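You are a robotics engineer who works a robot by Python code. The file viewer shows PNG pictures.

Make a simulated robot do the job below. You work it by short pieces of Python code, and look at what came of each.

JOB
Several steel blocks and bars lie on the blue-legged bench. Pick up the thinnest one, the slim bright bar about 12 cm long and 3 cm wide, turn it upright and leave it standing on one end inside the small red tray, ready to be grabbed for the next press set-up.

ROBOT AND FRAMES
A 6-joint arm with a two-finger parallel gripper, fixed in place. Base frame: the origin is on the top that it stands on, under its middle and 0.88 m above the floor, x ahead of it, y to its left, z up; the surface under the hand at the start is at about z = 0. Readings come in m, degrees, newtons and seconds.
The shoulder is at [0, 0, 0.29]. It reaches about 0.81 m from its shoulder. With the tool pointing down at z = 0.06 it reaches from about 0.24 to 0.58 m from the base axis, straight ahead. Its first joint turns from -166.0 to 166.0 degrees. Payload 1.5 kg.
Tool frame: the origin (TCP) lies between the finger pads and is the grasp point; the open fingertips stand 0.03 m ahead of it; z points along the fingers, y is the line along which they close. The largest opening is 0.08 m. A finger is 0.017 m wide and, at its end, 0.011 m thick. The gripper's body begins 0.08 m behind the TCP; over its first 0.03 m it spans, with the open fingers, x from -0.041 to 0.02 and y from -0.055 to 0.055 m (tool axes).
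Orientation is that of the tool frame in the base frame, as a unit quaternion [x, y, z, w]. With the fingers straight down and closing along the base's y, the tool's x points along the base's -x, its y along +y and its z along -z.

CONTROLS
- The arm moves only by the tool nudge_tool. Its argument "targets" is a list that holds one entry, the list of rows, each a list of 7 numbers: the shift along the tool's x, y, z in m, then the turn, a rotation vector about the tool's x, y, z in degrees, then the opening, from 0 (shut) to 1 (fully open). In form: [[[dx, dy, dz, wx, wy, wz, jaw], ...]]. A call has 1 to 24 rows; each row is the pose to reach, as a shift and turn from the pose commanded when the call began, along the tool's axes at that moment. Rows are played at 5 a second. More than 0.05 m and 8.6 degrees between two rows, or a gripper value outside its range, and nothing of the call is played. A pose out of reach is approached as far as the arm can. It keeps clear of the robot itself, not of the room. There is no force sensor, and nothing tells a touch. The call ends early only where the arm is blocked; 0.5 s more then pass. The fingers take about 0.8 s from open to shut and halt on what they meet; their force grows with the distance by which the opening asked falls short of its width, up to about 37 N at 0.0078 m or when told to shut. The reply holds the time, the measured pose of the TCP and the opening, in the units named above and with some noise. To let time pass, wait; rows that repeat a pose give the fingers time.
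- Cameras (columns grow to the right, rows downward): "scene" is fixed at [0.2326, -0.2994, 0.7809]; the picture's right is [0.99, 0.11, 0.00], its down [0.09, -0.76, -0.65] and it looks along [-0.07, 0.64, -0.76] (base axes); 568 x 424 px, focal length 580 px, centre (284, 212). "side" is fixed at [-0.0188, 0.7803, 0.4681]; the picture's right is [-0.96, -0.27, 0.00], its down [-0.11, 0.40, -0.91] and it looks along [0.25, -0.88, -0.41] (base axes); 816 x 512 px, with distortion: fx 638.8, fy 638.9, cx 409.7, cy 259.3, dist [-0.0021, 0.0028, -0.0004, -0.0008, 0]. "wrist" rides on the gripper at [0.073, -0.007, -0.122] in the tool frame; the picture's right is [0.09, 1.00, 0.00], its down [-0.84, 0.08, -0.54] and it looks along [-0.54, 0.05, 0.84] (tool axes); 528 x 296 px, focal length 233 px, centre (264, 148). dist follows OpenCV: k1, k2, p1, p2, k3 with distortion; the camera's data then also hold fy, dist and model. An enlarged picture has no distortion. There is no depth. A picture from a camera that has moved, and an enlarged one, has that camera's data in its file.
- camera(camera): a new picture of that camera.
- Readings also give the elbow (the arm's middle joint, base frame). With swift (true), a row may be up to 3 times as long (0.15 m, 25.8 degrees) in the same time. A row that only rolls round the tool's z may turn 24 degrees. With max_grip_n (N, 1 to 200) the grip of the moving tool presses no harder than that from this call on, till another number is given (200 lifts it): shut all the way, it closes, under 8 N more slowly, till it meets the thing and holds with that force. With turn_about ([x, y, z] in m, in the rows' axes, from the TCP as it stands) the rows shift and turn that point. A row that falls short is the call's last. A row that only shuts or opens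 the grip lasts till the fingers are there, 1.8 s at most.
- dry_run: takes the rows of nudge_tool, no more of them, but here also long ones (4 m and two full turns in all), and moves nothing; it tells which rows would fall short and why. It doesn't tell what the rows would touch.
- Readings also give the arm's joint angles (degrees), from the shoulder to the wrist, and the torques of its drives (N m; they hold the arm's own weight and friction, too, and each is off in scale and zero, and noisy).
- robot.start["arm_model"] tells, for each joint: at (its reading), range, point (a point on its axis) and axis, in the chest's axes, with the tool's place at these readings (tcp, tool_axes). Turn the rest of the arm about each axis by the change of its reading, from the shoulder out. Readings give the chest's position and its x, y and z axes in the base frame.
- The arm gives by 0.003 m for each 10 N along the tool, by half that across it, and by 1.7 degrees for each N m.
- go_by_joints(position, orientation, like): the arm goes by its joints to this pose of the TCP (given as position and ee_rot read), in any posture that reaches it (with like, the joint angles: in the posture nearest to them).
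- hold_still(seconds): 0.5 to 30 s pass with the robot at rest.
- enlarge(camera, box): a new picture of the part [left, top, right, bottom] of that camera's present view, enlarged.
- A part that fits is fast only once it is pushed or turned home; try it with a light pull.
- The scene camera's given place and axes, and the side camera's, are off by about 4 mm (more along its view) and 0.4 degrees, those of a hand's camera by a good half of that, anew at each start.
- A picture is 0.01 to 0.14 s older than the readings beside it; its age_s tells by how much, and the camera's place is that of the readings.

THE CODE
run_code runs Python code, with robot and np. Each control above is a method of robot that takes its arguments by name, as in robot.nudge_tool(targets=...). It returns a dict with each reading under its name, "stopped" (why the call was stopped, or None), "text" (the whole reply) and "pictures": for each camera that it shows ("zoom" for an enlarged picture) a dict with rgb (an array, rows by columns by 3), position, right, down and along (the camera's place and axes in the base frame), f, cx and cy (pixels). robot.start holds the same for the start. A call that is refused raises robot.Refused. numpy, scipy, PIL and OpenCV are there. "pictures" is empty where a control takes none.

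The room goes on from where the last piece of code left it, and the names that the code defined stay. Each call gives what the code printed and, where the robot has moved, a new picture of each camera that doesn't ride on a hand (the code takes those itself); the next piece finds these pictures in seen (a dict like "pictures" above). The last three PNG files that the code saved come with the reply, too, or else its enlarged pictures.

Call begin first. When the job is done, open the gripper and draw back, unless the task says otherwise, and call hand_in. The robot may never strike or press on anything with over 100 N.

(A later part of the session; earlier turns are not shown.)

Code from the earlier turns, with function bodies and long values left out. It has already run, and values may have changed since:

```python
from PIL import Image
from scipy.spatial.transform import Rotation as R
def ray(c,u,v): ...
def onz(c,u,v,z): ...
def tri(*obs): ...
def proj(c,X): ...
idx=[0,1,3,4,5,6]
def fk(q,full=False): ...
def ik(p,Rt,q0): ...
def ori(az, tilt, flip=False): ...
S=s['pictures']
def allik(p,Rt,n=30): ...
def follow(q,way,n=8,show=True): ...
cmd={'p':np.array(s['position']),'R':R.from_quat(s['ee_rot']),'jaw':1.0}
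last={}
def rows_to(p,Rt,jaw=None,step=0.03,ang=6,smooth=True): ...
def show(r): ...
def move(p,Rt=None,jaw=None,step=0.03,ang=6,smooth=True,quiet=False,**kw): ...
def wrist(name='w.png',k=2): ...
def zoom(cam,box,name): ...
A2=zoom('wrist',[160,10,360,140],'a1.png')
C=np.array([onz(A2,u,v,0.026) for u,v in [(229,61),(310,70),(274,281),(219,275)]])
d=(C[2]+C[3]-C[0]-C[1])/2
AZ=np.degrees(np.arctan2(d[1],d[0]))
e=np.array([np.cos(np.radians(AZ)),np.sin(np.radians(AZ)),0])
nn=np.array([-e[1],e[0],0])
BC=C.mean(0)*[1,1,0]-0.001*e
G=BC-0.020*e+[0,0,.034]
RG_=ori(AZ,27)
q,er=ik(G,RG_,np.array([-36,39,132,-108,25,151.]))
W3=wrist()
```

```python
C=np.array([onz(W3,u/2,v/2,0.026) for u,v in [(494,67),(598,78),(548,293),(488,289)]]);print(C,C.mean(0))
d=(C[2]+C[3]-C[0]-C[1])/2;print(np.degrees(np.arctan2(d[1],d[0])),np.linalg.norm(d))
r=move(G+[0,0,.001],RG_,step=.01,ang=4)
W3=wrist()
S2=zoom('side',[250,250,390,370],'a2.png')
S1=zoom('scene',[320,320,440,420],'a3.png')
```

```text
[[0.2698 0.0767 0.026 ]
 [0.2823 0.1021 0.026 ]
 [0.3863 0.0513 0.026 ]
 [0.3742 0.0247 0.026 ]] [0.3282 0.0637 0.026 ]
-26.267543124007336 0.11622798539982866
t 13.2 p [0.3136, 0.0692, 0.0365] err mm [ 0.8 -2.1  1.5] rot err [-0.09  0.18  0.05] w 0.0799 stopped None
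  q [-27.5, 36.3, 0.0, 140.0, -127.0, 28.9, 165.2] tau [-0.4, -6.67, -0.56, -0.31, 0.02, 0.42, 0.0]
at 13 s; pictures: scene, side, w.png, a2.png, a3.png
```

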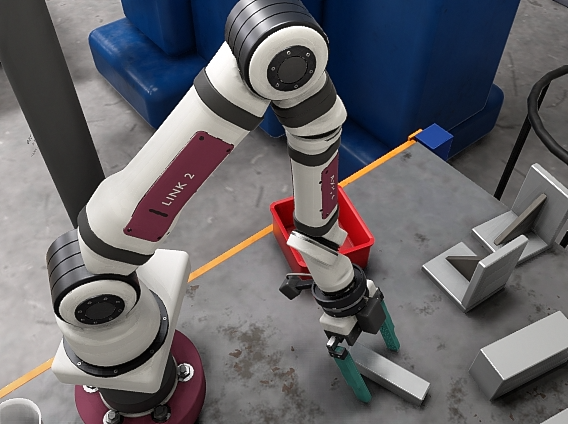

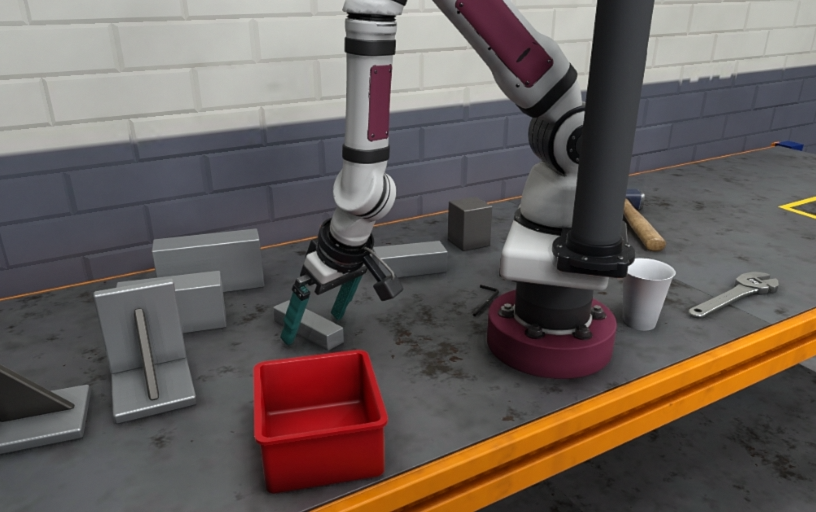

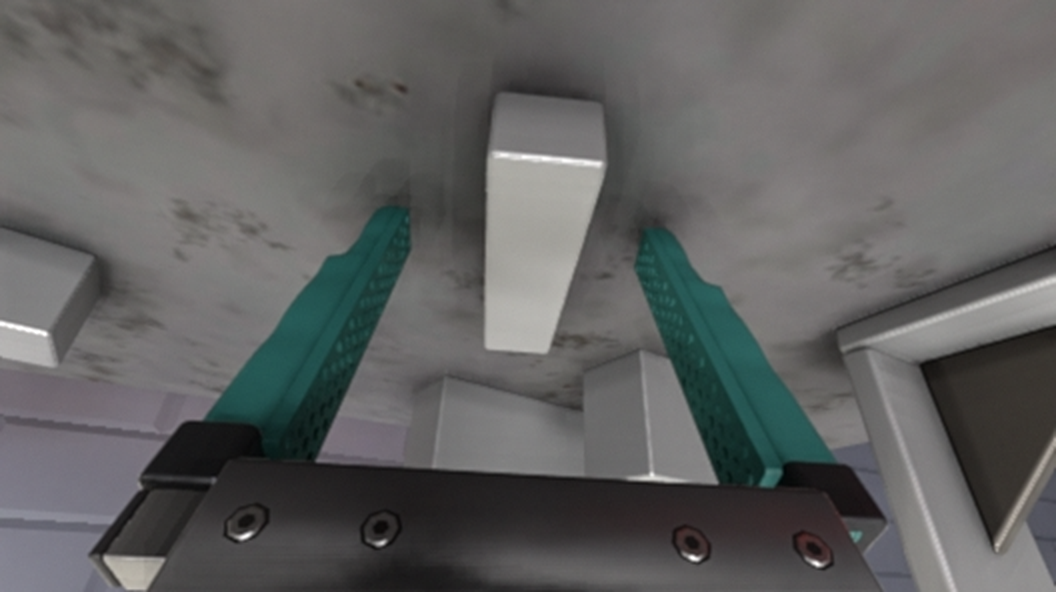

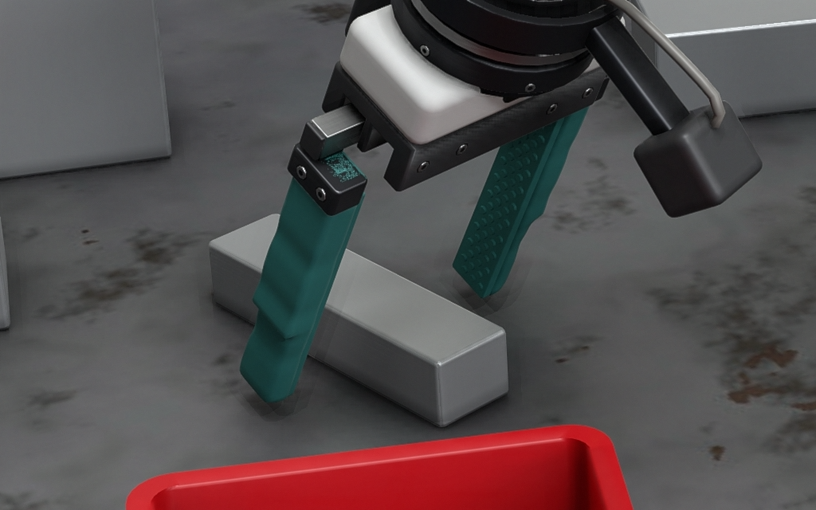

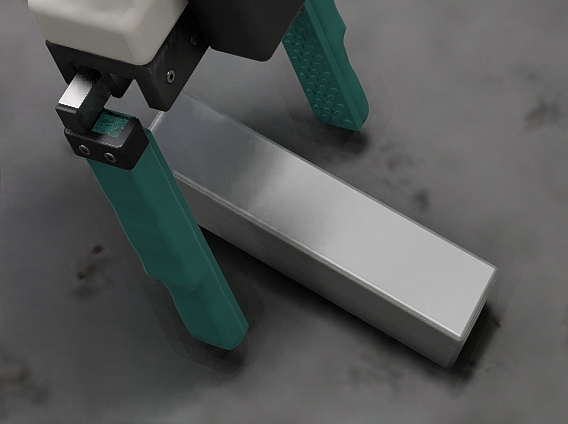

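```python
for h in (0.024,0.025):
    C=np.array([onz(W3,u/2,v/2,h) for u,v in [(487,152),(607,162),(548,353),(485,349)]]);print(h,C.mean(0),np.linalg.norm(C[0]-C[1]),np.linalg.norm(C[2]-C[3]),np.linalg.norm(C[0]-C[3]))
print('near bottom',onz(W3,497/2,92/2,0),onz(W3,602/2,101/2,0),C[:2])
Pm=np.array(last['r']['position']);print('bar centre from TCP along, across',(C.mean(0)-Pm)@e,(C.mean(0)-Pm)@nn)
# side and scene: fingertip mid vs bar
print('side top',[onz(S2,u,v,0.024) for u,v in [(438,364),(506,331),(277,213),(209,243)]],onz(S2,441,427,0))
print('scene top',[onz(S1,u,v,0.024) for u,v in [(497,268),(462,339)]],onz(S1,447,368,0))
r=move(cmd['p']-0.001*e+0.0005*nn+[0,0,-.002],step=.01)
r=robot.nudge_tool(targets=[[[0,0,0,0,0,0,0.55],[0,0,0,0,0,0,0.45],[0,0,0,0,0,0,0.45]]]);show(r)
r=robot.nudge_tool(targets=[[[0,0,0,0,0,0,0.0]]*3]);cmd['jaw']=0.0;show(r);last['r']=r
Wg=wrist();Pg=np.array(r['position']);Rg=R.from_quat(r['ee_rot'])
S2=zoom('side',[250,250,390,370],'a2.png')
S1=zoom('scene',[320,320,440,420],'a3.png')
```

```text
0.024 [0.3316 0.0621 0.024 ] 0.02934514500447532 0.029250015352484973 0.11895652616505124
0.025 [0.3302 0.0627 0.025 ] 0.029005894773209702 0.028911864885982252 0.11758130620938585
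near bottom [0.2732 0.0753 0.    ] [0.2854 0.1012 0.    ] [[0.2714 0.0757 0.025 ]
 [0.2838 0.1019 0.025 ]]
bar centre from TCP along, across 0.017699104341544352 0.0015292754096018215
side top [array([0.2887, 0.1054, 0.024 ]), array([0.2756, 0.0805, 0.024 ]), array([0.3815, 0.0273, 0.024 ]), array([0.3942, 0.0535, 0.024 ])] [0.2895 0.1043 0.    ]
scene top [array([0.3938, 0.0539, 0.024 ]), array([0.3816, 0.0288, 0.024 ])] [0.3811 0.0289 0.    ]
t 13.8 p [0.3117, 0.0712, 0.0355] err mm [-0.5 -1.   2.5] rot err [-0.09  0.18  0.05] w 0.0799 stopped None
  q [-27.8, 36.7, 0.0, 140.1, -127.7, 29.2, 166.1] tau [-0.02, -6.7, -0.61, -0.28, 0.0, 0.33, 0.02]
t 15.2 p [0.3122, 0.0706, 0.0328] err mm [ 0.  -1.6 -0.2] rot err [-0.09  0.18  0.05] w 0.0362 stopped None
  q [-27.7, 36.8, 0.0, 140.1, -128.0, 29.3, 166.3] tau [0.01, -6.87, -0.6, -0.5, 0.04, 0.33, -0.02]
t 16.2 p [0.3122, 0.0707, 0.0328] err mm [ 0.  -1.5 -0.2] rot err [0.01 0.15 0.07] w 0.0299 stopped None
  q [-27.8, 36.8, 0.0, 140.1, -128.1, 29.4, 166.5] tau [0.56, -6.92, -0.55, -0.65, 0.2, 0.11, -0.12]
at 16 s; pictures: scene, side, w.png, a2.png, a3.png
```

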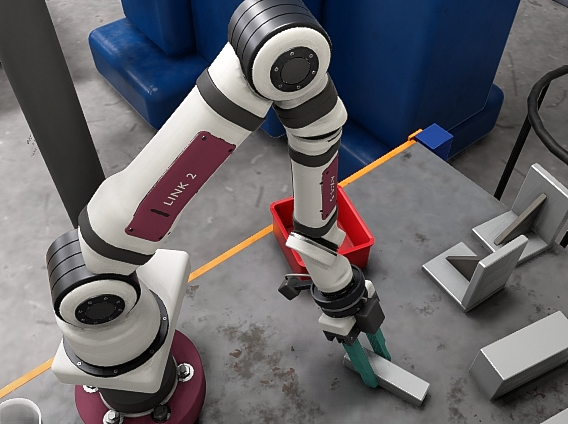

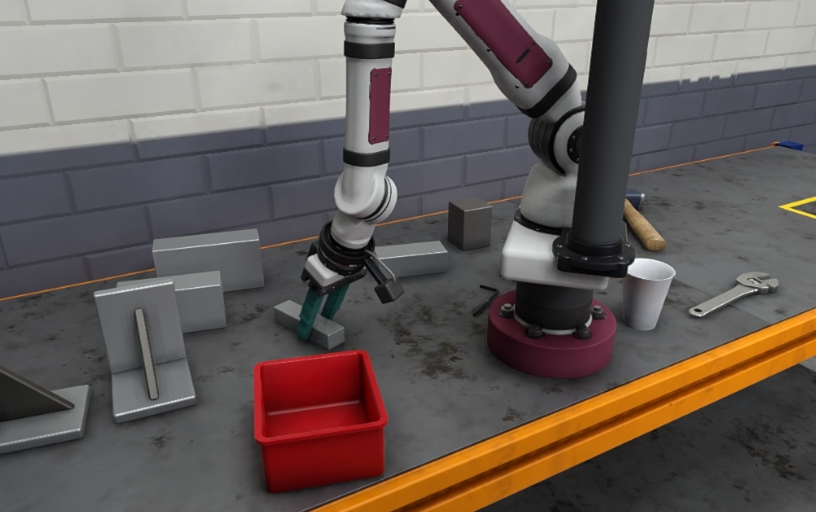

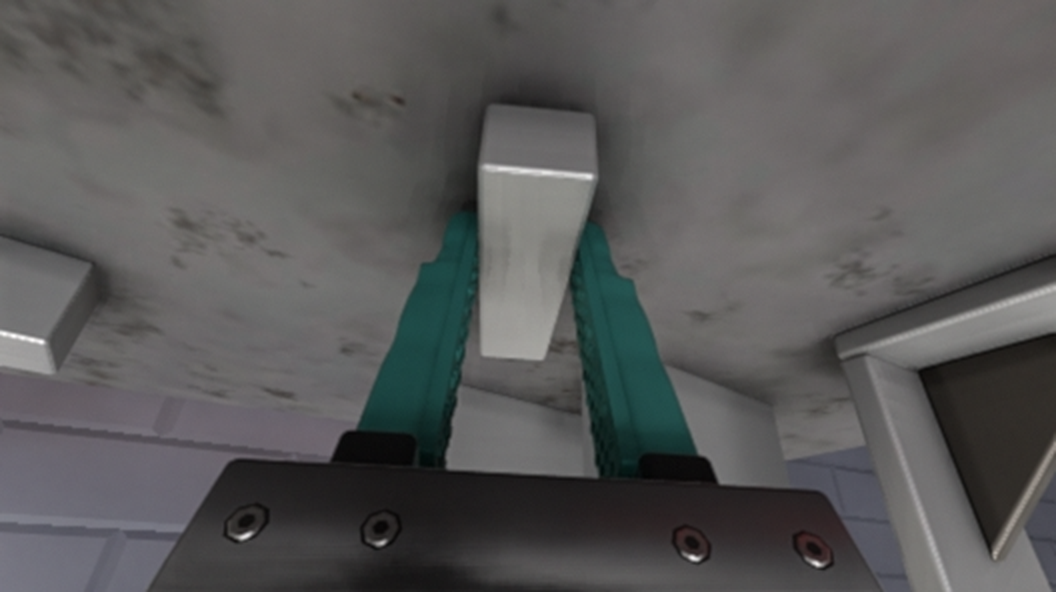

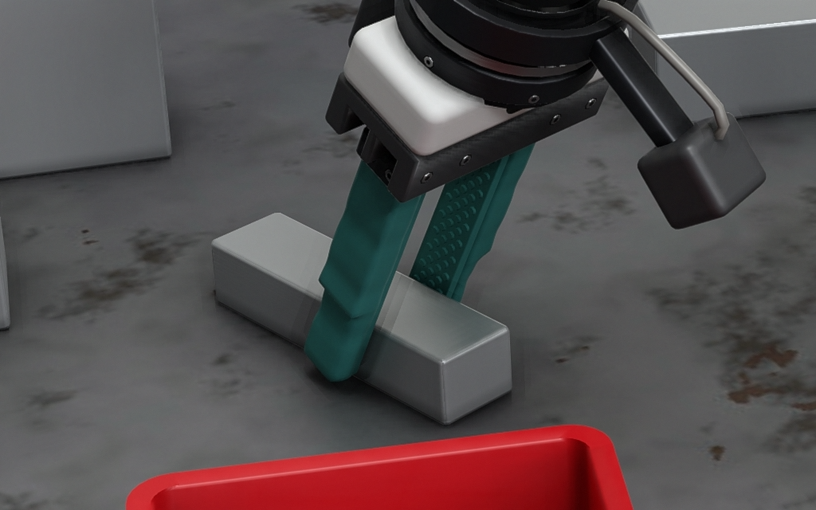

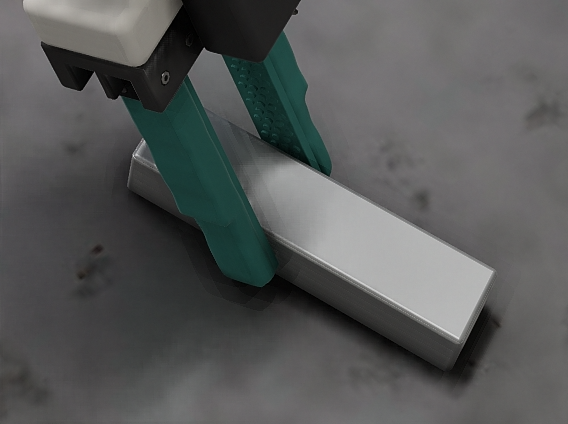

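```python
Ag=zoom('wrist',[200,40,330,190],'a0.png')
r=move(cmd['p']+[0,0,.03],step=.01)
r=move([.32,.09,.16],step=.02)
Wl=wrist();Al=zoom('wrist',[200,40,330,190],'a1.png')
Image.fromarray(np.hstack([Ag['rgb'],Al['rgb']])).save('cmp.png')
```

```text
t 17.6 p [0.3123, 0.0722, 0.0644] err mm [ 0.1 -0.   1.4] rot err [0.05 0.4  0.2 ] w 0.0299 stopped None
  q [-27.6, 29.6, 0.0, 140.8, -113.6, 25.9, 152.4] tau [0.18, -8.88, -0.5, -2.18, -0.04, 0.94, -0.03]
t 19.4 p [0.3209, 0.0891, 0.1598] err mm [ 0.9 -0.9 -0.2] rot err [-0.01  0.41 -0.05] w 0.0299 stopped None
  q [-30.2, 10.9, 0.0, 135.6, -61.0, 32.7, 94.0] tau [0.35, -7.13, -0.53, -4.32, -0.6, -0.03, 0.05]
at 19 s; pictures: scene, side, w.png, a1.png, cmp.png
```

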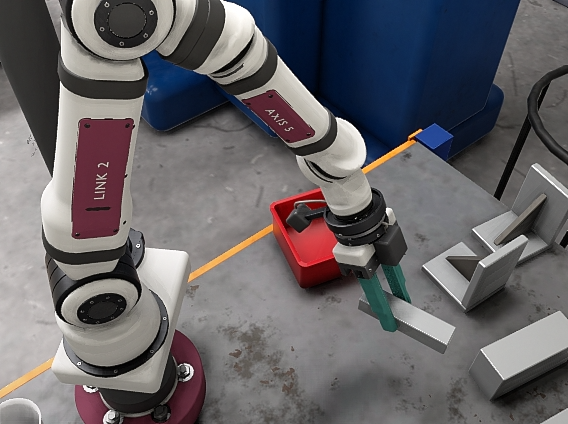

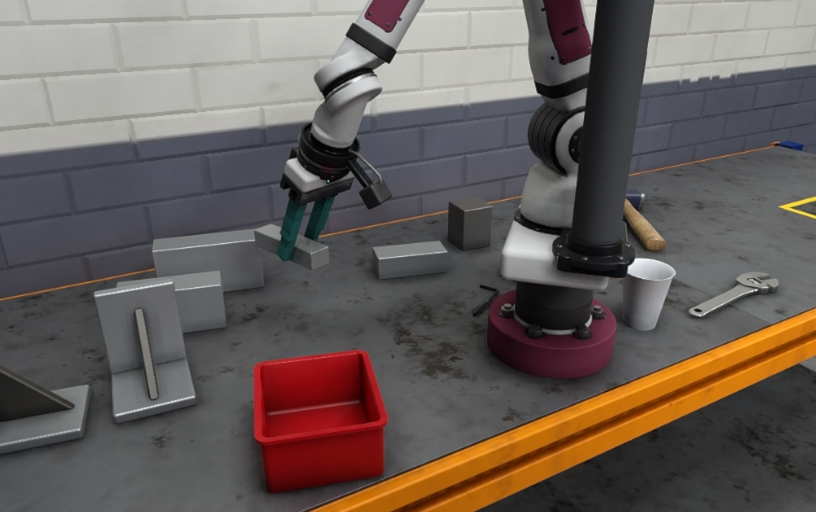

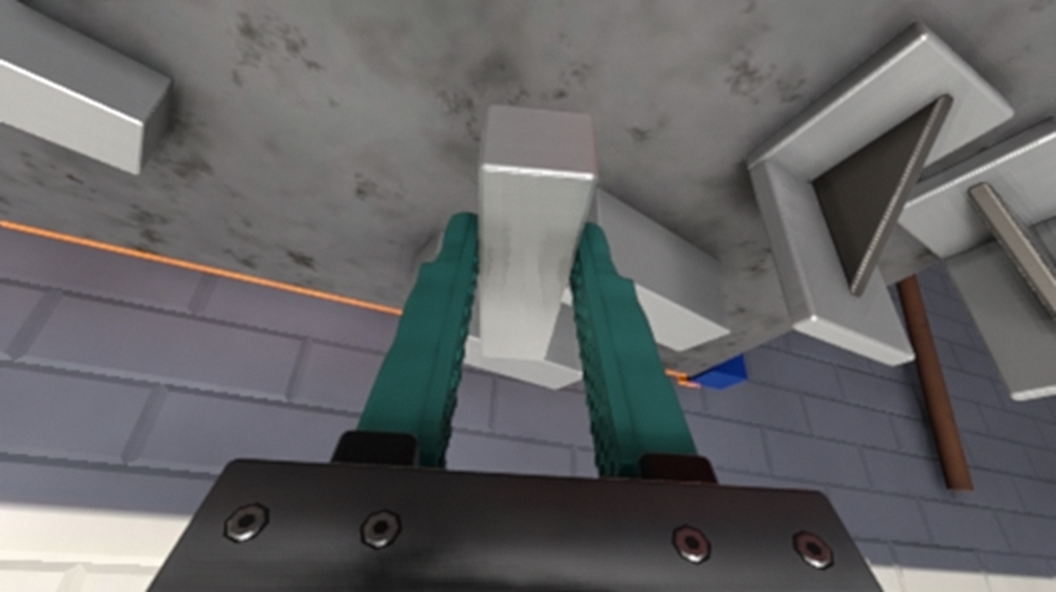

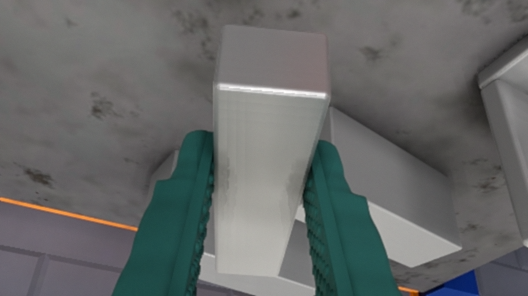

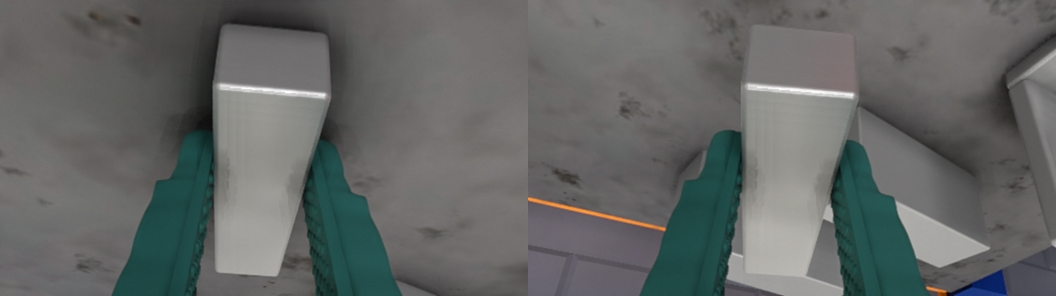

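```python
def curq(): 
    q=last['r']['joint angles'];return np.array(q)[idx]
way=[(cmd['p'],cmd['R']),([.32,.11,.21],ori(AZ,-10)),([.27,.14,.21],ori(AZ,-63)),([.225,.281,.2],ori(-62,-63)),([.225,.281,.083],ori(-62,-63))]
follow(curq(),way)
print(robot.dry_run(targets=[rows_to(*way[1],step=.02,ang=4)])['text'])
r=move(*way[1],step=.02,ang=3.5)
print(robot.dry_run(targets=[rows_to(*way[2],step=.02,ang=4)])['text'])
r=move(*way[2],step=.02,ang=3.5)
Wu=wrist();Au=zoom('wrist',[200,40,330,190],'a1.png')
pb=proj(S['side'],cmd['p']);S2=zoom('side',[pb[0]-100,pb[1]-60,pb[0]+100,pb[1]+80],'a2.png')
pb=proj(S['scene'],cmd['p']);S1=zoom('scene',[pb[0]-80,pb[1]-50,pb[0]+80,pb[1]+70],'a3.png')
```

```text
[-15.  18. 107. -13.  74.  17.] 0.0 15
    [ -7.  44.  90. -17. 129. -23.] 0.0 7
    [-18.  30. 121.  44.  84.   5.] 0.0 8
    [-18.  51. 118.  53.  77. -10.] 0.0 3
every row is in reach
t 23.0 p [0.3206, 0.1089, 0.2107] err mm [ 0.6 -1.1  0.7] rot err [-0.24 -0.17  0.16] w 0.0299 stopped None
  q [-14.6, 17.5, 0.0, 107.3, -13.6, 74.0, 16.3] tau [-0.1, -9.69, -0.62, -4.79, 0.28, 0.26, -0.02]
every row is in reach
t 28.0 p [0.2695, 0.139, 0.2096] err mm [-0.5 -1.  -0.4] rot err [-0.19 -0.18 -0.11] w 0.0299 stopped None
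  q [-6.4, 43.9, 0.0, 90.0, -17.1, 129.3, -22.9] tau [-0.14, -10.67, -0.54, -2.56, 1.07, 1.82, 0.04]
at 28 s; pictures: scene, side, a1.png, a2.png, a3.png
```

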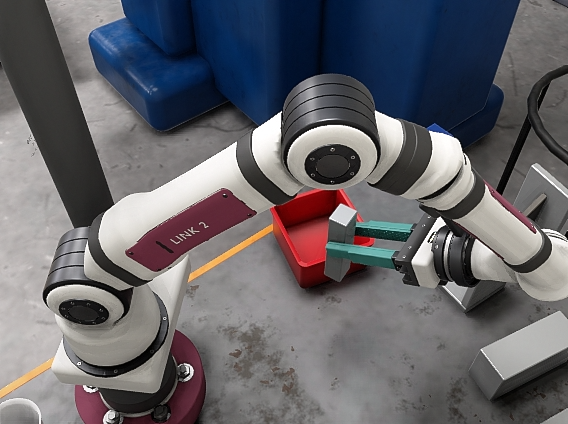

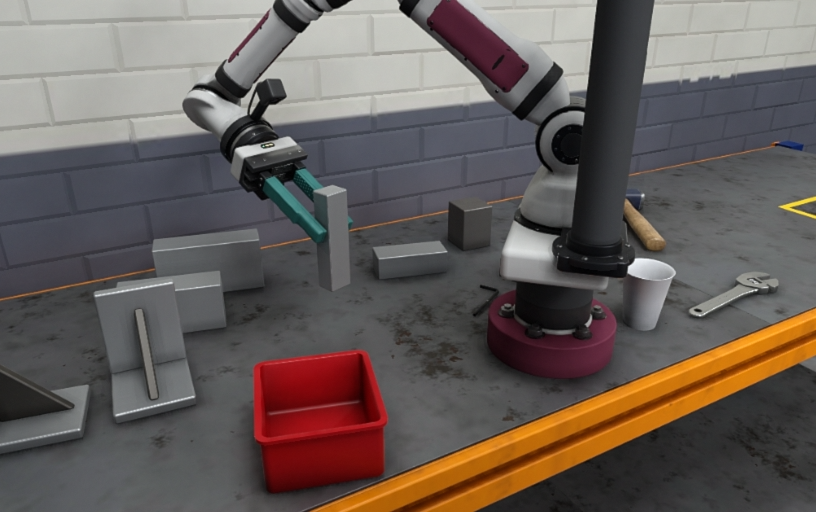

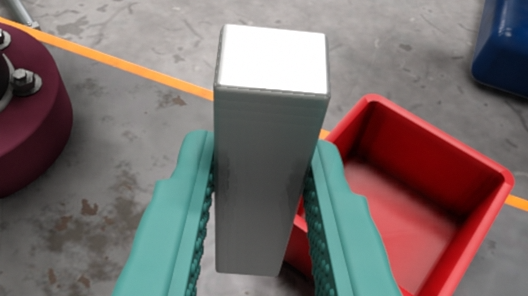

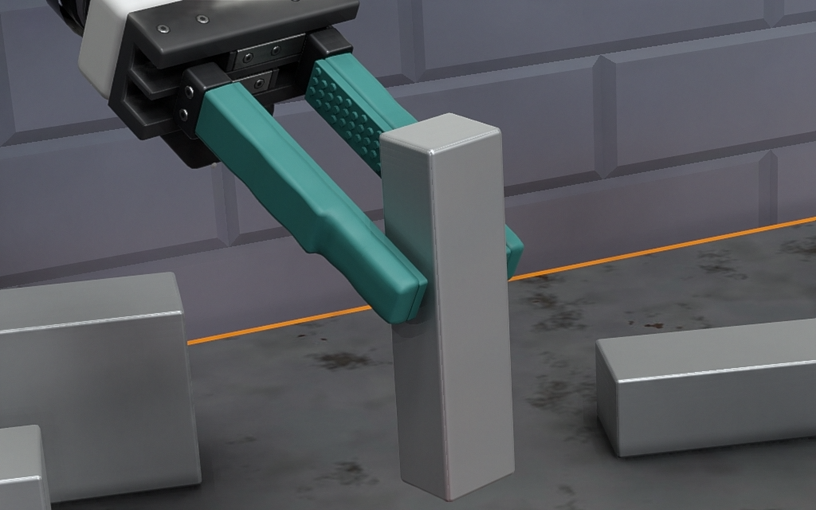

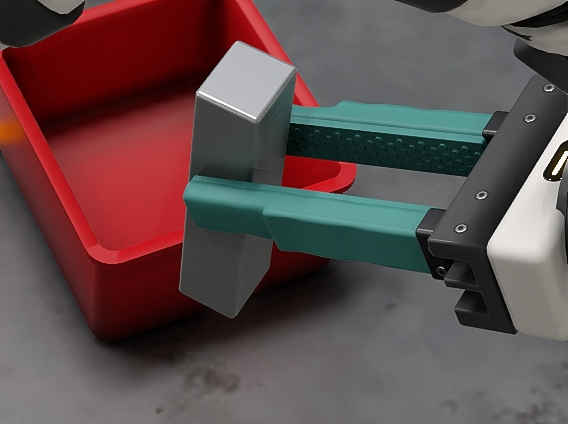

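```python
import cv2
H=0.0242
Cg=np.array([onz(Ag,u,v,H) for u,v in [(215,83),(331,93),(278,277),(216,273)]]);print(Cg)
cg=Cg.mean(0);dg=(Cg[2]+Cg[3]-Cg[0]-Cg[1])/2;L=np.linalg.norm(dg);dg/=L;ng=np.cross([0,0,1],dg);print(cg,L,np.degrees(np.arctan2(dg[1],dg[0])),'TCP->centre',(cg-Pg)@dg,(cg-Pg)@ng)
L=0.119
corn=np.array([cg+sx*L/2*dg+sy*.015*ng-[0,0,sz*H] for sx in(-1,1) for sy in(-1,1) for sz in(0,1)])
cornT=Rg.inv().apply(corn-Pg);botT=cornT[4:].mean(0);axT=Rg.inv().apply(dg)
def barnow():
    r=last['r'];Pm=np.array(r['position']);Rm=R.from_quat(r['ee_rot'])
    return Pm+Rm.apply(cornT),Pm+Rm.apply(botT),Rm.apply(axT)
def overlay(c,name):
    X,_,_=barnow();im=c['rgb'].copy()
    for x in X: cv2.circle(im,tuple(int(round(t)) for t in proj(c,x)),3,(255,255,0),1)
    Image.fromarray(im).save(name)
X,b,ax=barnow();print('bottom',b,'axis',ax)
for i,x in enumerate(X): print(i,x,proj(S2,x).round(0),proj(S1,x).round(0))
overlay(S2,'a2.png');overlay(S1,'a3.png')
TC=np.array([.2245,.281,0])
Rp=ori(-62,-63)
tgt=np.array([TC[0],TC[1],0.115])-Rp.apply(botT);print(tgt)
print(robot.dry_run(targets=[rows_to(tgt,Rp,step=.02,ang=4)])['text'])
r=move(tgt,Rp,step=.015,ang=3)
Wt=wrist()
```

```text
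[[0.272  0.0739 0.0242]
 [0.2843 0.0998 0.0242]
 [0.3921 0.0475 0.0242]
 [0.3798 0.0209 0.0242]]
[0.332  0.0605 0.0242] 0.11993387963889615 -26.038328156088376 TCP->centre 0.02227037764306885 -0.0004234700821993969
bottom [0.2513 0.1476 0.1277] axis [ 0.0064 -0.0024 -1.    ]
0 [0.2547 0.1291 0.2468] [463. 104.] [249. 135.]
1 [0.233  0.1399 0.2466] [516. 120.] [186. 105.]
2 [0.268  0.156  0.2468] [389. 125.] [291.  77.]
3 [0.2464 0.1667 0.2466] [442. 143.] [229.  48.]
4 [0.2555 0.1288 0.1278] [478. 444.] [226. 332.]
5 [0.2338 0.1396 0.1276] [528. 466.] [170. 303.]
6 [0.2688 0.1557 0.1278] [410. 474.] [264. 276.]
7 [0.2471 0.1664 0.1276] [459. 497.] [209. 249.]
[0.2343 0.263  0.1968]
every row is in reach
t 31.9 p [0.2345, 0.2613, 0.1966] err mm [ 0.2 -1.7 -0.2] rot err [-0.05  0.22 -0.02] w 0.0299 stopped None
  q [-14.3, 31.1, 0.0, 120.6, 40.0, 86.3, 4.0] tau [-0.01, -9.57, -0.64, -2.6, 1.16, 2.13, 0.0]
at 32 s; pictures: scene, side, a2.png, a3.png, w.png
```

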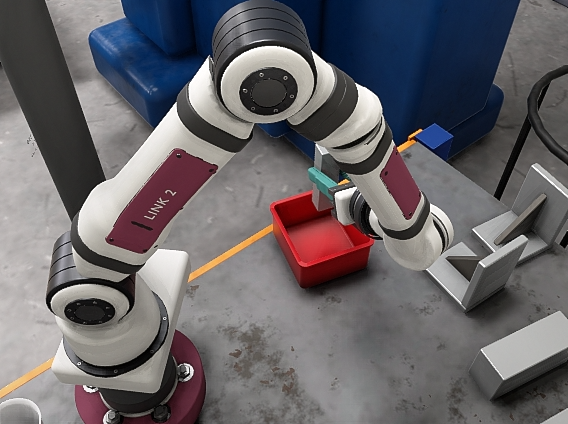

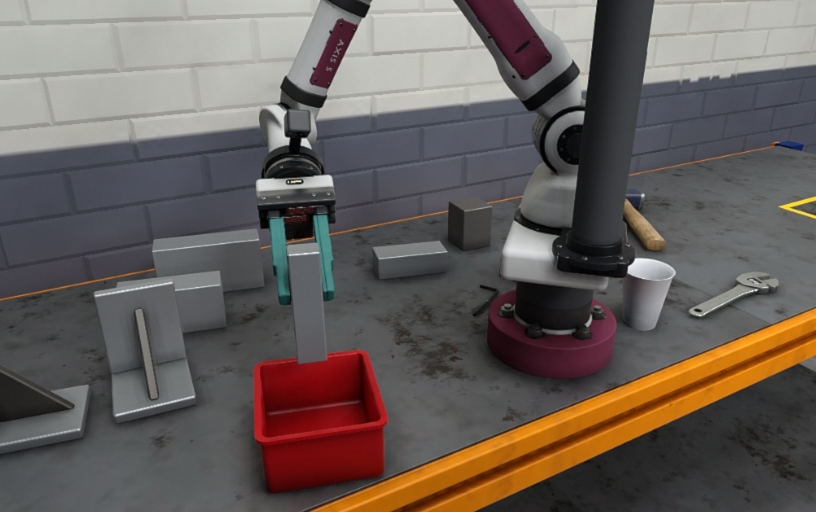

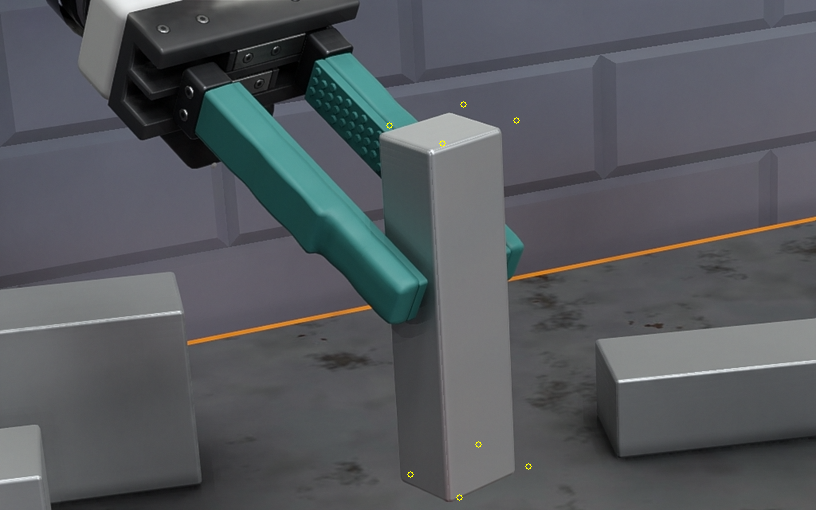

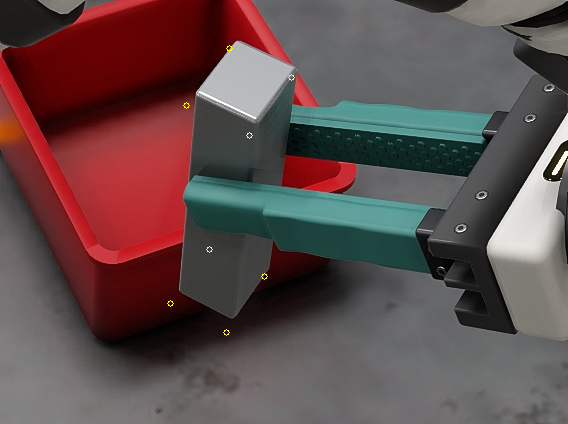

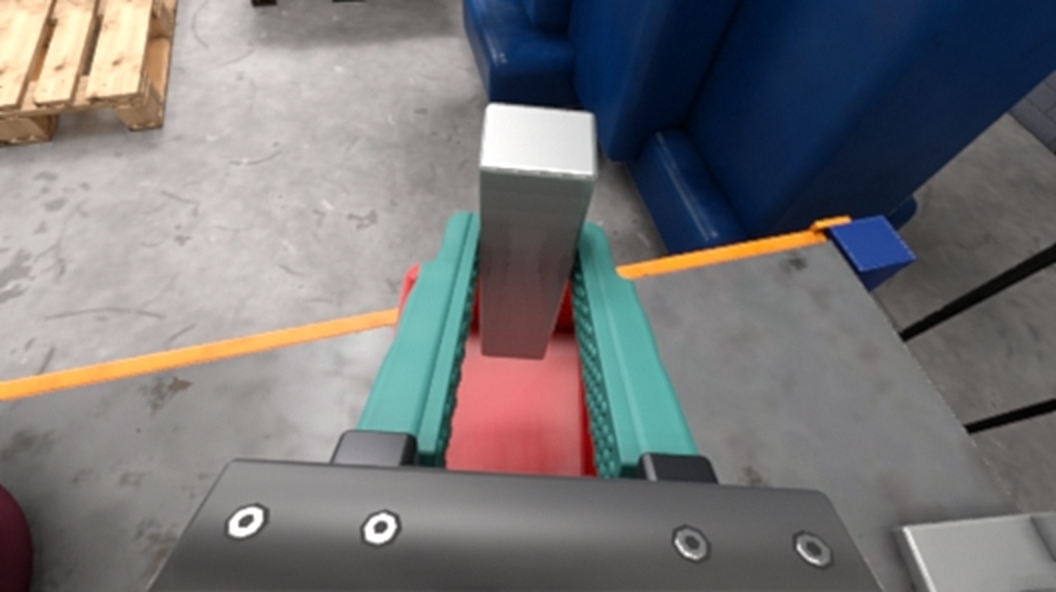

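```python
r=move([tgt[0]-.001,tgt[1]+.001,0.098],step=.012)
X,b,ax=barnow();print('bottom',b,'axis',ax)
Wt=wrist()
S2=zoom('side',[210,290,430,500],'a2.png')
S1=zoom('scene',[255,170,415,300],'a3.png')
```

```text
t 35.0 p [0.234, 0.2623, 0.0968] err mm [ 0.7 -1.7 -1.2] rot err [-0.13  0.09 -0.  ] w 0.0299 stopped None
  q [-14.4, 48.8, 0.0, 117.9, 47.9, 78.9, -8.1] tau [-0.34, -10.84, -0.38, -0.69, 0.67, 2.0, 0.03]
bottom [0.2241 0.2801 0.015 ] axis [ 0.0017 -0.0035 -1.    ]
at 35 s; pictures: scene, side, w.png, a2.png, a3.png
```

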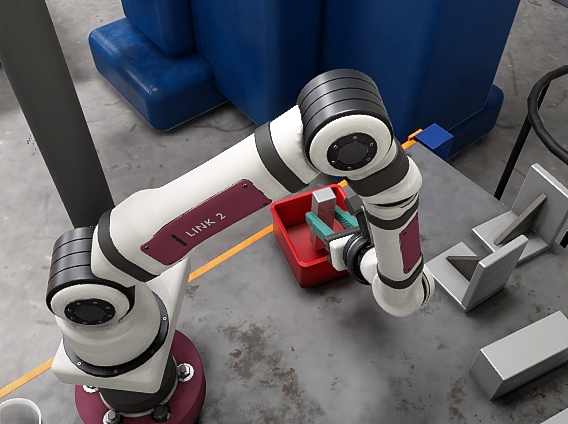

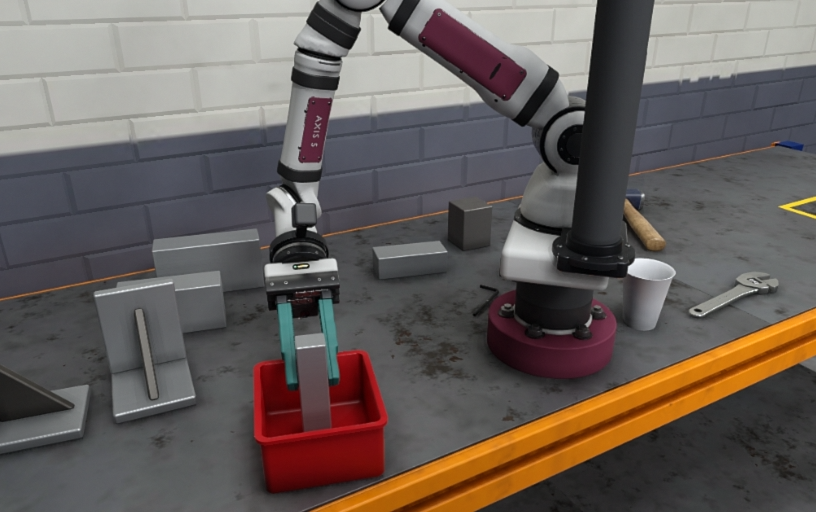

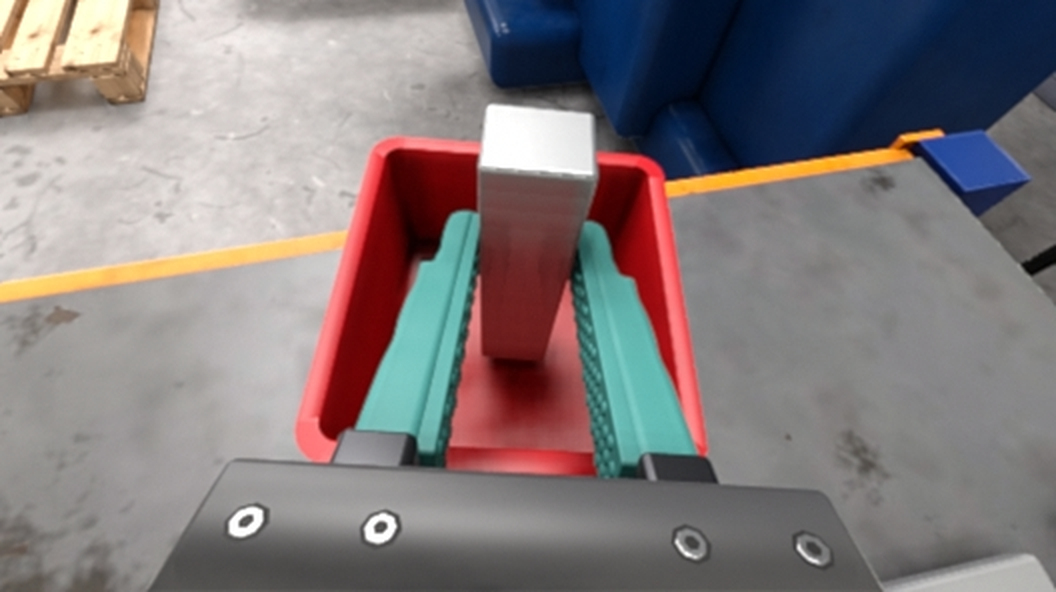

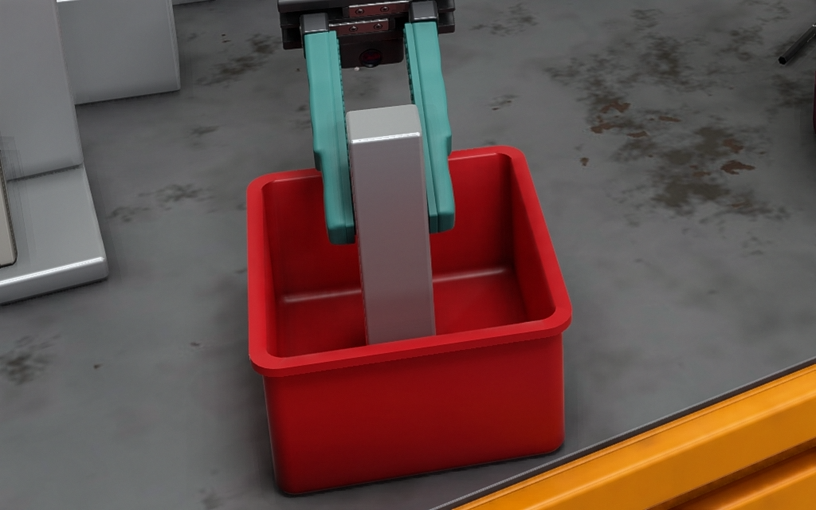

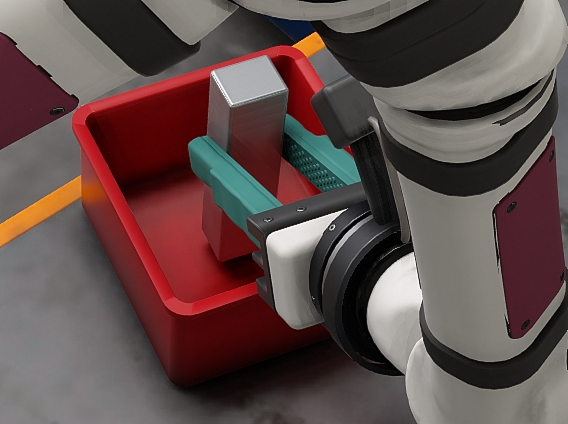

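```python
def topedge():
    c=robot.enlarge(camera='side',box=[280,315,345,375])['pictures']['zoom']
    g=c['rgb'].astype(float).mean(2)
    u=int(proj(c,barnow()[0][[1,3]].mean(0))[0])-25
    pr=g[:,u-15:u+15].mean(1);pr=cv2.GaussianBlur(pr[:,None],(1,5),1).ravel()
    v=int(np.argmax(pr[60:400]))+60
    ww=pr[v-5:v+6]-pr[v-5:v+6].min();vv=(ww*np.arange(v-5,v+6)).sum()/ww.sum()
    p,d=ray(c,u,vv);t=(0.292-p[1])/d[1];return round((p+d*t)[2]*1000,2),c
print('top',topedge()[0])
base=np.array(last['r']['joint torques'])
for zc in [.094,.091,.089,.0875,.086,.0845,.083]:
    r=move([cmd['p'][0],cmd['p'][1],zc],quiet=True)
    r=robot.hold_still(seconds=0.5);last['r']=r
    te,c=topedge()
    print(zc,r['position'],r['joint torques'],'top',te,'tilt',np.degrees(barnow()[2][:2]).round(2))
    if r['joint torques'][5]<1.1: break
Image.fromarray(c['rgb']).save('a2.png')
Wt=wrist()
```

```text
top 131.29
0.094 [0.2333, 0.2611, 0.0935] [0.22, -10.27, -0.55, -1.0, 0.62, 1.99, -0.01] top 127.69 tilt [ 0.07 -0.25]
0.091 [0.2331, 0.2619, 0.0911] [0.06, -10.34, -0.45, -0.91, 0.61, 2.03, -0.01] top 124.95 tilt [ 0.05 -0.17]
0.089 [0.2339, 0.2612, 0.0881] [0.03, -10.22, -0.75, -1.01, 0.61, 1.99, 0.01] top 122.96 tilt [ 0.1 -0.2]
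0.0875 [0.2335, 0.2617, 0.0877] [0.01, -10.29, -0.59, -0.83, 0.58, 2.0, -0.03] top 121.74 tilt [-0.04 -0.12]
0.086 [0.2333, 0.2621, 0.0884] [0.14, -8.54, -0.46, -0.75, 0.42, 0.81, 0.01] top 121.05 tilt [-0.04  0.07]
at 41 s; pictures: scene, side, a2.png, w.png
```

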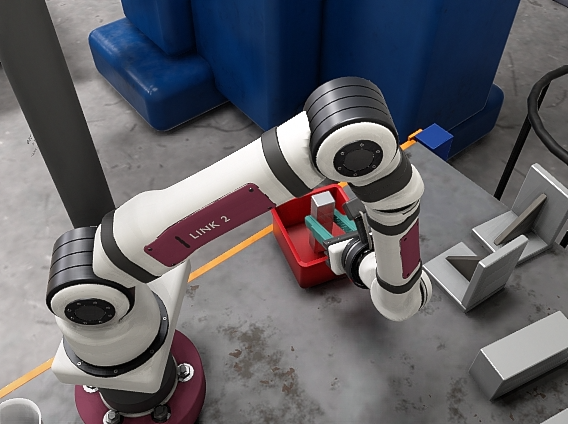

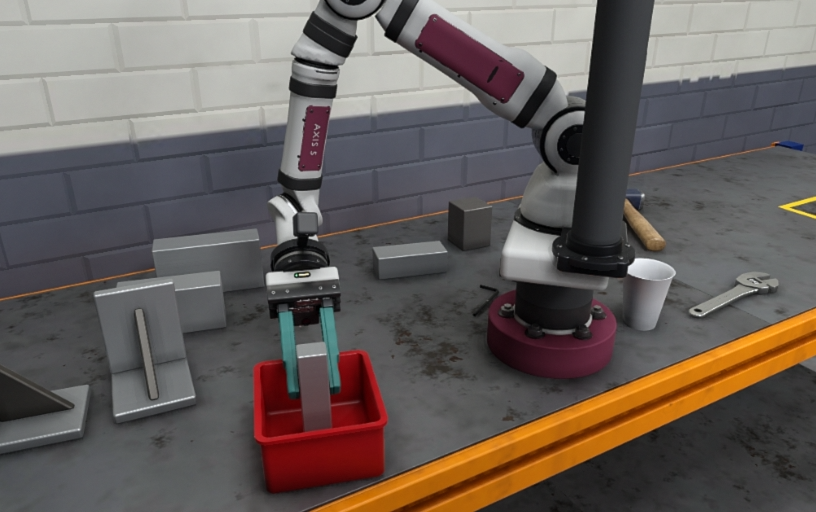

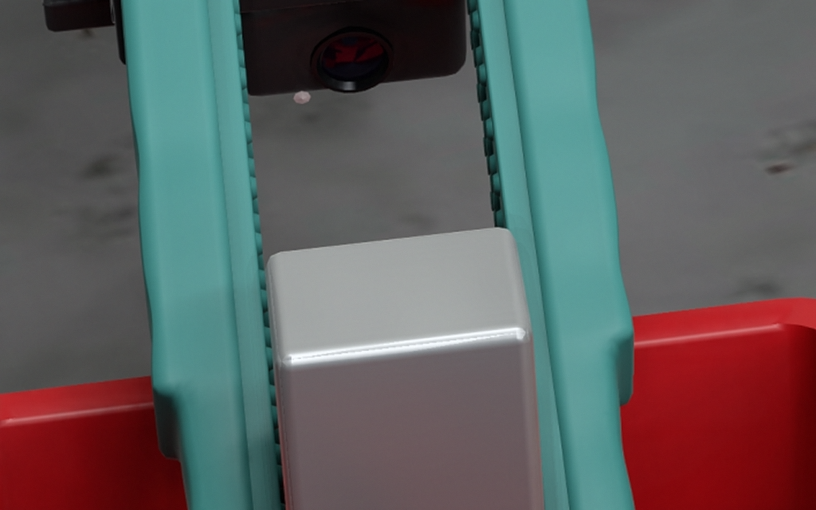

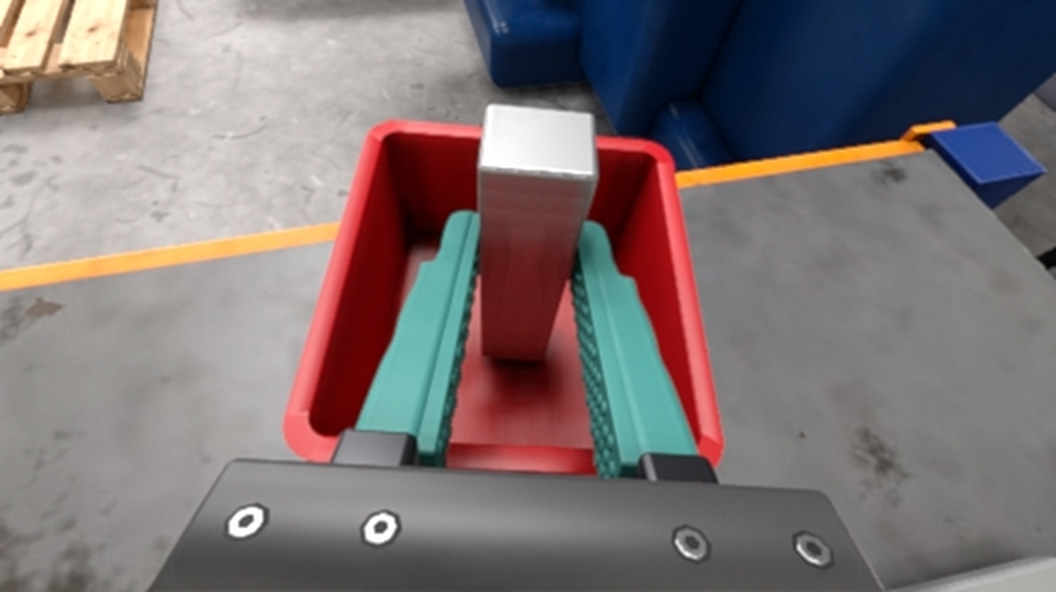

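```python
rows=[[0,0,0,0,0,0,j] for j in [.28,.32,.36,.40,.44,.48,.54,.6,.66,.72,.72,.72]]
r=robot.nudge_tool(targets=[rows]);cmd['jaw']=.72;last['r']=r;show(r)
r=robot.hold_still(seconds=1);show(r)
print('top',topedge()[0])
Wt=wrist()
S2=zoom('side',[210,290,430,500],'a2.png')
```

```text
t 43.7 p [0.2341, 0.2613, 0.0847] err mm [ 0.8 -2.7 -1.3] rot err [0.22 0.06 0.04] w 0.0574 stopped None
  q [-14.5, 51.0, 0.0, 117.3, 49.0, 78.5, -9.8] tau [0.17, -8.51, -0.63, -0.65, 0.28, 0.69, 0.0]
t 44.7 p [0.2341, 0.2613, 0.0847] err mm [ 0.8 -2.7 -1.3] rot err [0.22 0.06 0.04] w 0.0574 stopped None
  q [-14.5, 51.0, 0.0, 117.3, 49.0, 78.5, -9.8] tau [-0.01, -8.42, -0.67, -0.71, 0.25, 0.71, 0.01]
top 121.04
at 45 s; pictures: scene, side, w.png, a2.png
```

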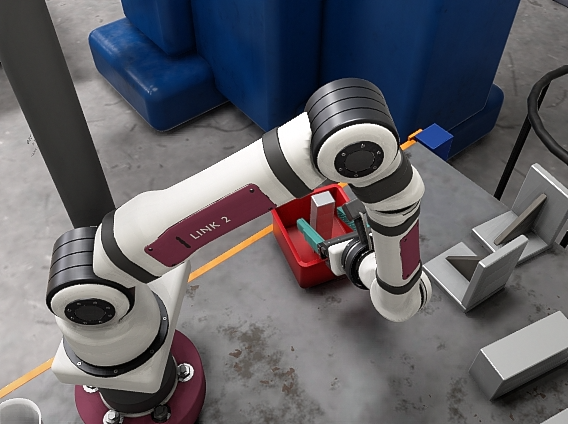

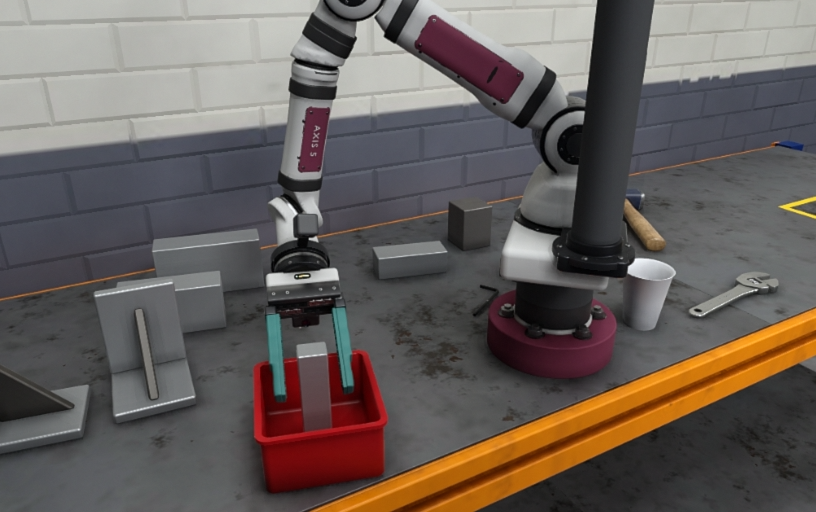

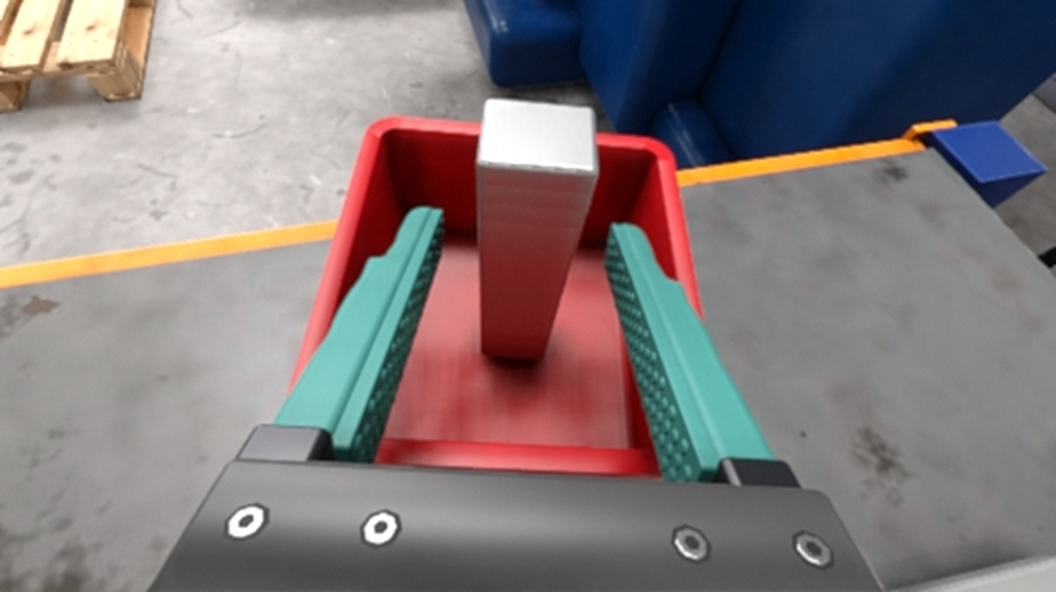

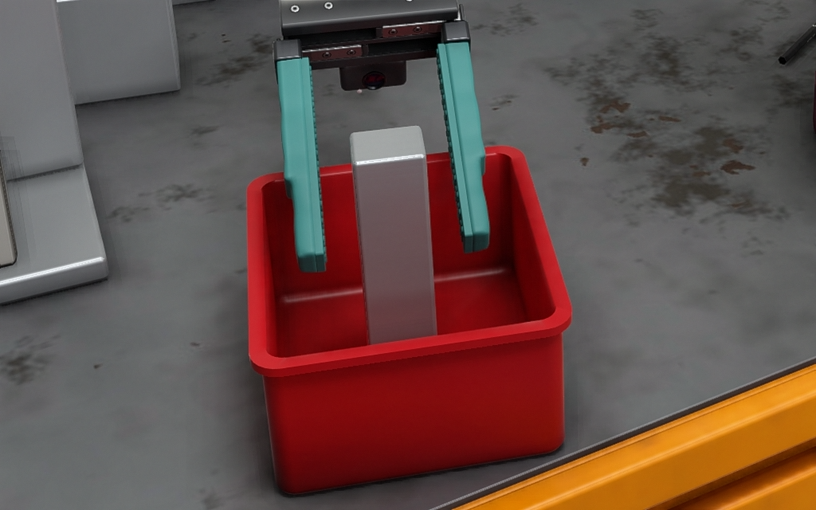

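```python
zt=cmd['R'].apply([0,0,1])
r=move(cmd['p']-0.035*zt+[0,0,.025],step=.01)
r=move(cmd['p']-0.03*zt+[0,0,.08],step=.02)
way=[(cmd['p'],cmd['R']),([.33,.10,.28],ori(-40,-20))]
follow(curq(),way)
print(robot.dry_run(targets=[rows_to(*way[1],jaw=1.0,step=.025,ang=5)])['text'])
r=move(*way[1],jaw=1.0,step=.025,ang=5)
r=robot.hold_still(seconds=3);show(r)
Wt=wrist()
S2=zoom('side',[210,290,430,500],'a2.png')
S1=zoom('scene',[255,170,415,300],'a3.png')
```

```text
t 46.8 p [0.2472, 0.2356, 0.1281] err mm [-0.8 -0.9  1.2] rot err [0.22 0.06 0.04] w 0.0574 stopped None
  q [-9.6, 44.0, 0.0, 117.7, 40.4, 83.0, -5.5] tau [-0.28, -7.7, -0.72, -1.24, 0.33, 0.76, 0.02]
t 48.8 p [0.259, 0.2105, 0.2203] err mm [-1.5 -2.4 -0.2] rot err [ 0.12  0.01 -0.07] w 0.0574 stopped None
  q [-5.4, 29.3, 0.0, 116.4, 28.1, 95.3, 3.1] tau [-0.35, -7.14, -0.55, -2.27, 0.58, 0.77, -0.03]
    [ -8.  18.  94. -16.  99.  13.] 0.0 6
every row is in reach
t 52.1 p [0.331, 0.0978, 0.2806] err mm [ 1.  -2.2  0.6] rot err [-0.13 -0.23 -0.  ] w 0.08 stopped None
  q [-7.4, 17.8, 0.0, 93.5, -16.1, 99.5, 13.2] tau [-0.24, -7.4, -0.58, -3.15, 0.3, 0.25, 0.02]
t 55.1 p [0.331, 0.0979, 0.2805] err mm [ 1.  -2.1  0.5] rot err [-0.13 -0.23 -0.  ] w 0.08 stopped None
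  q [-7.4, 17.8, 0.0, 93.6, -16.1, 99.4, 13.2] tau [0.09, -7.12, -0.6, -3.41, 0.34, 0.22, -0.01]
at 55 s; pictures: scene, side, w.png, a2.png, a3.png
```

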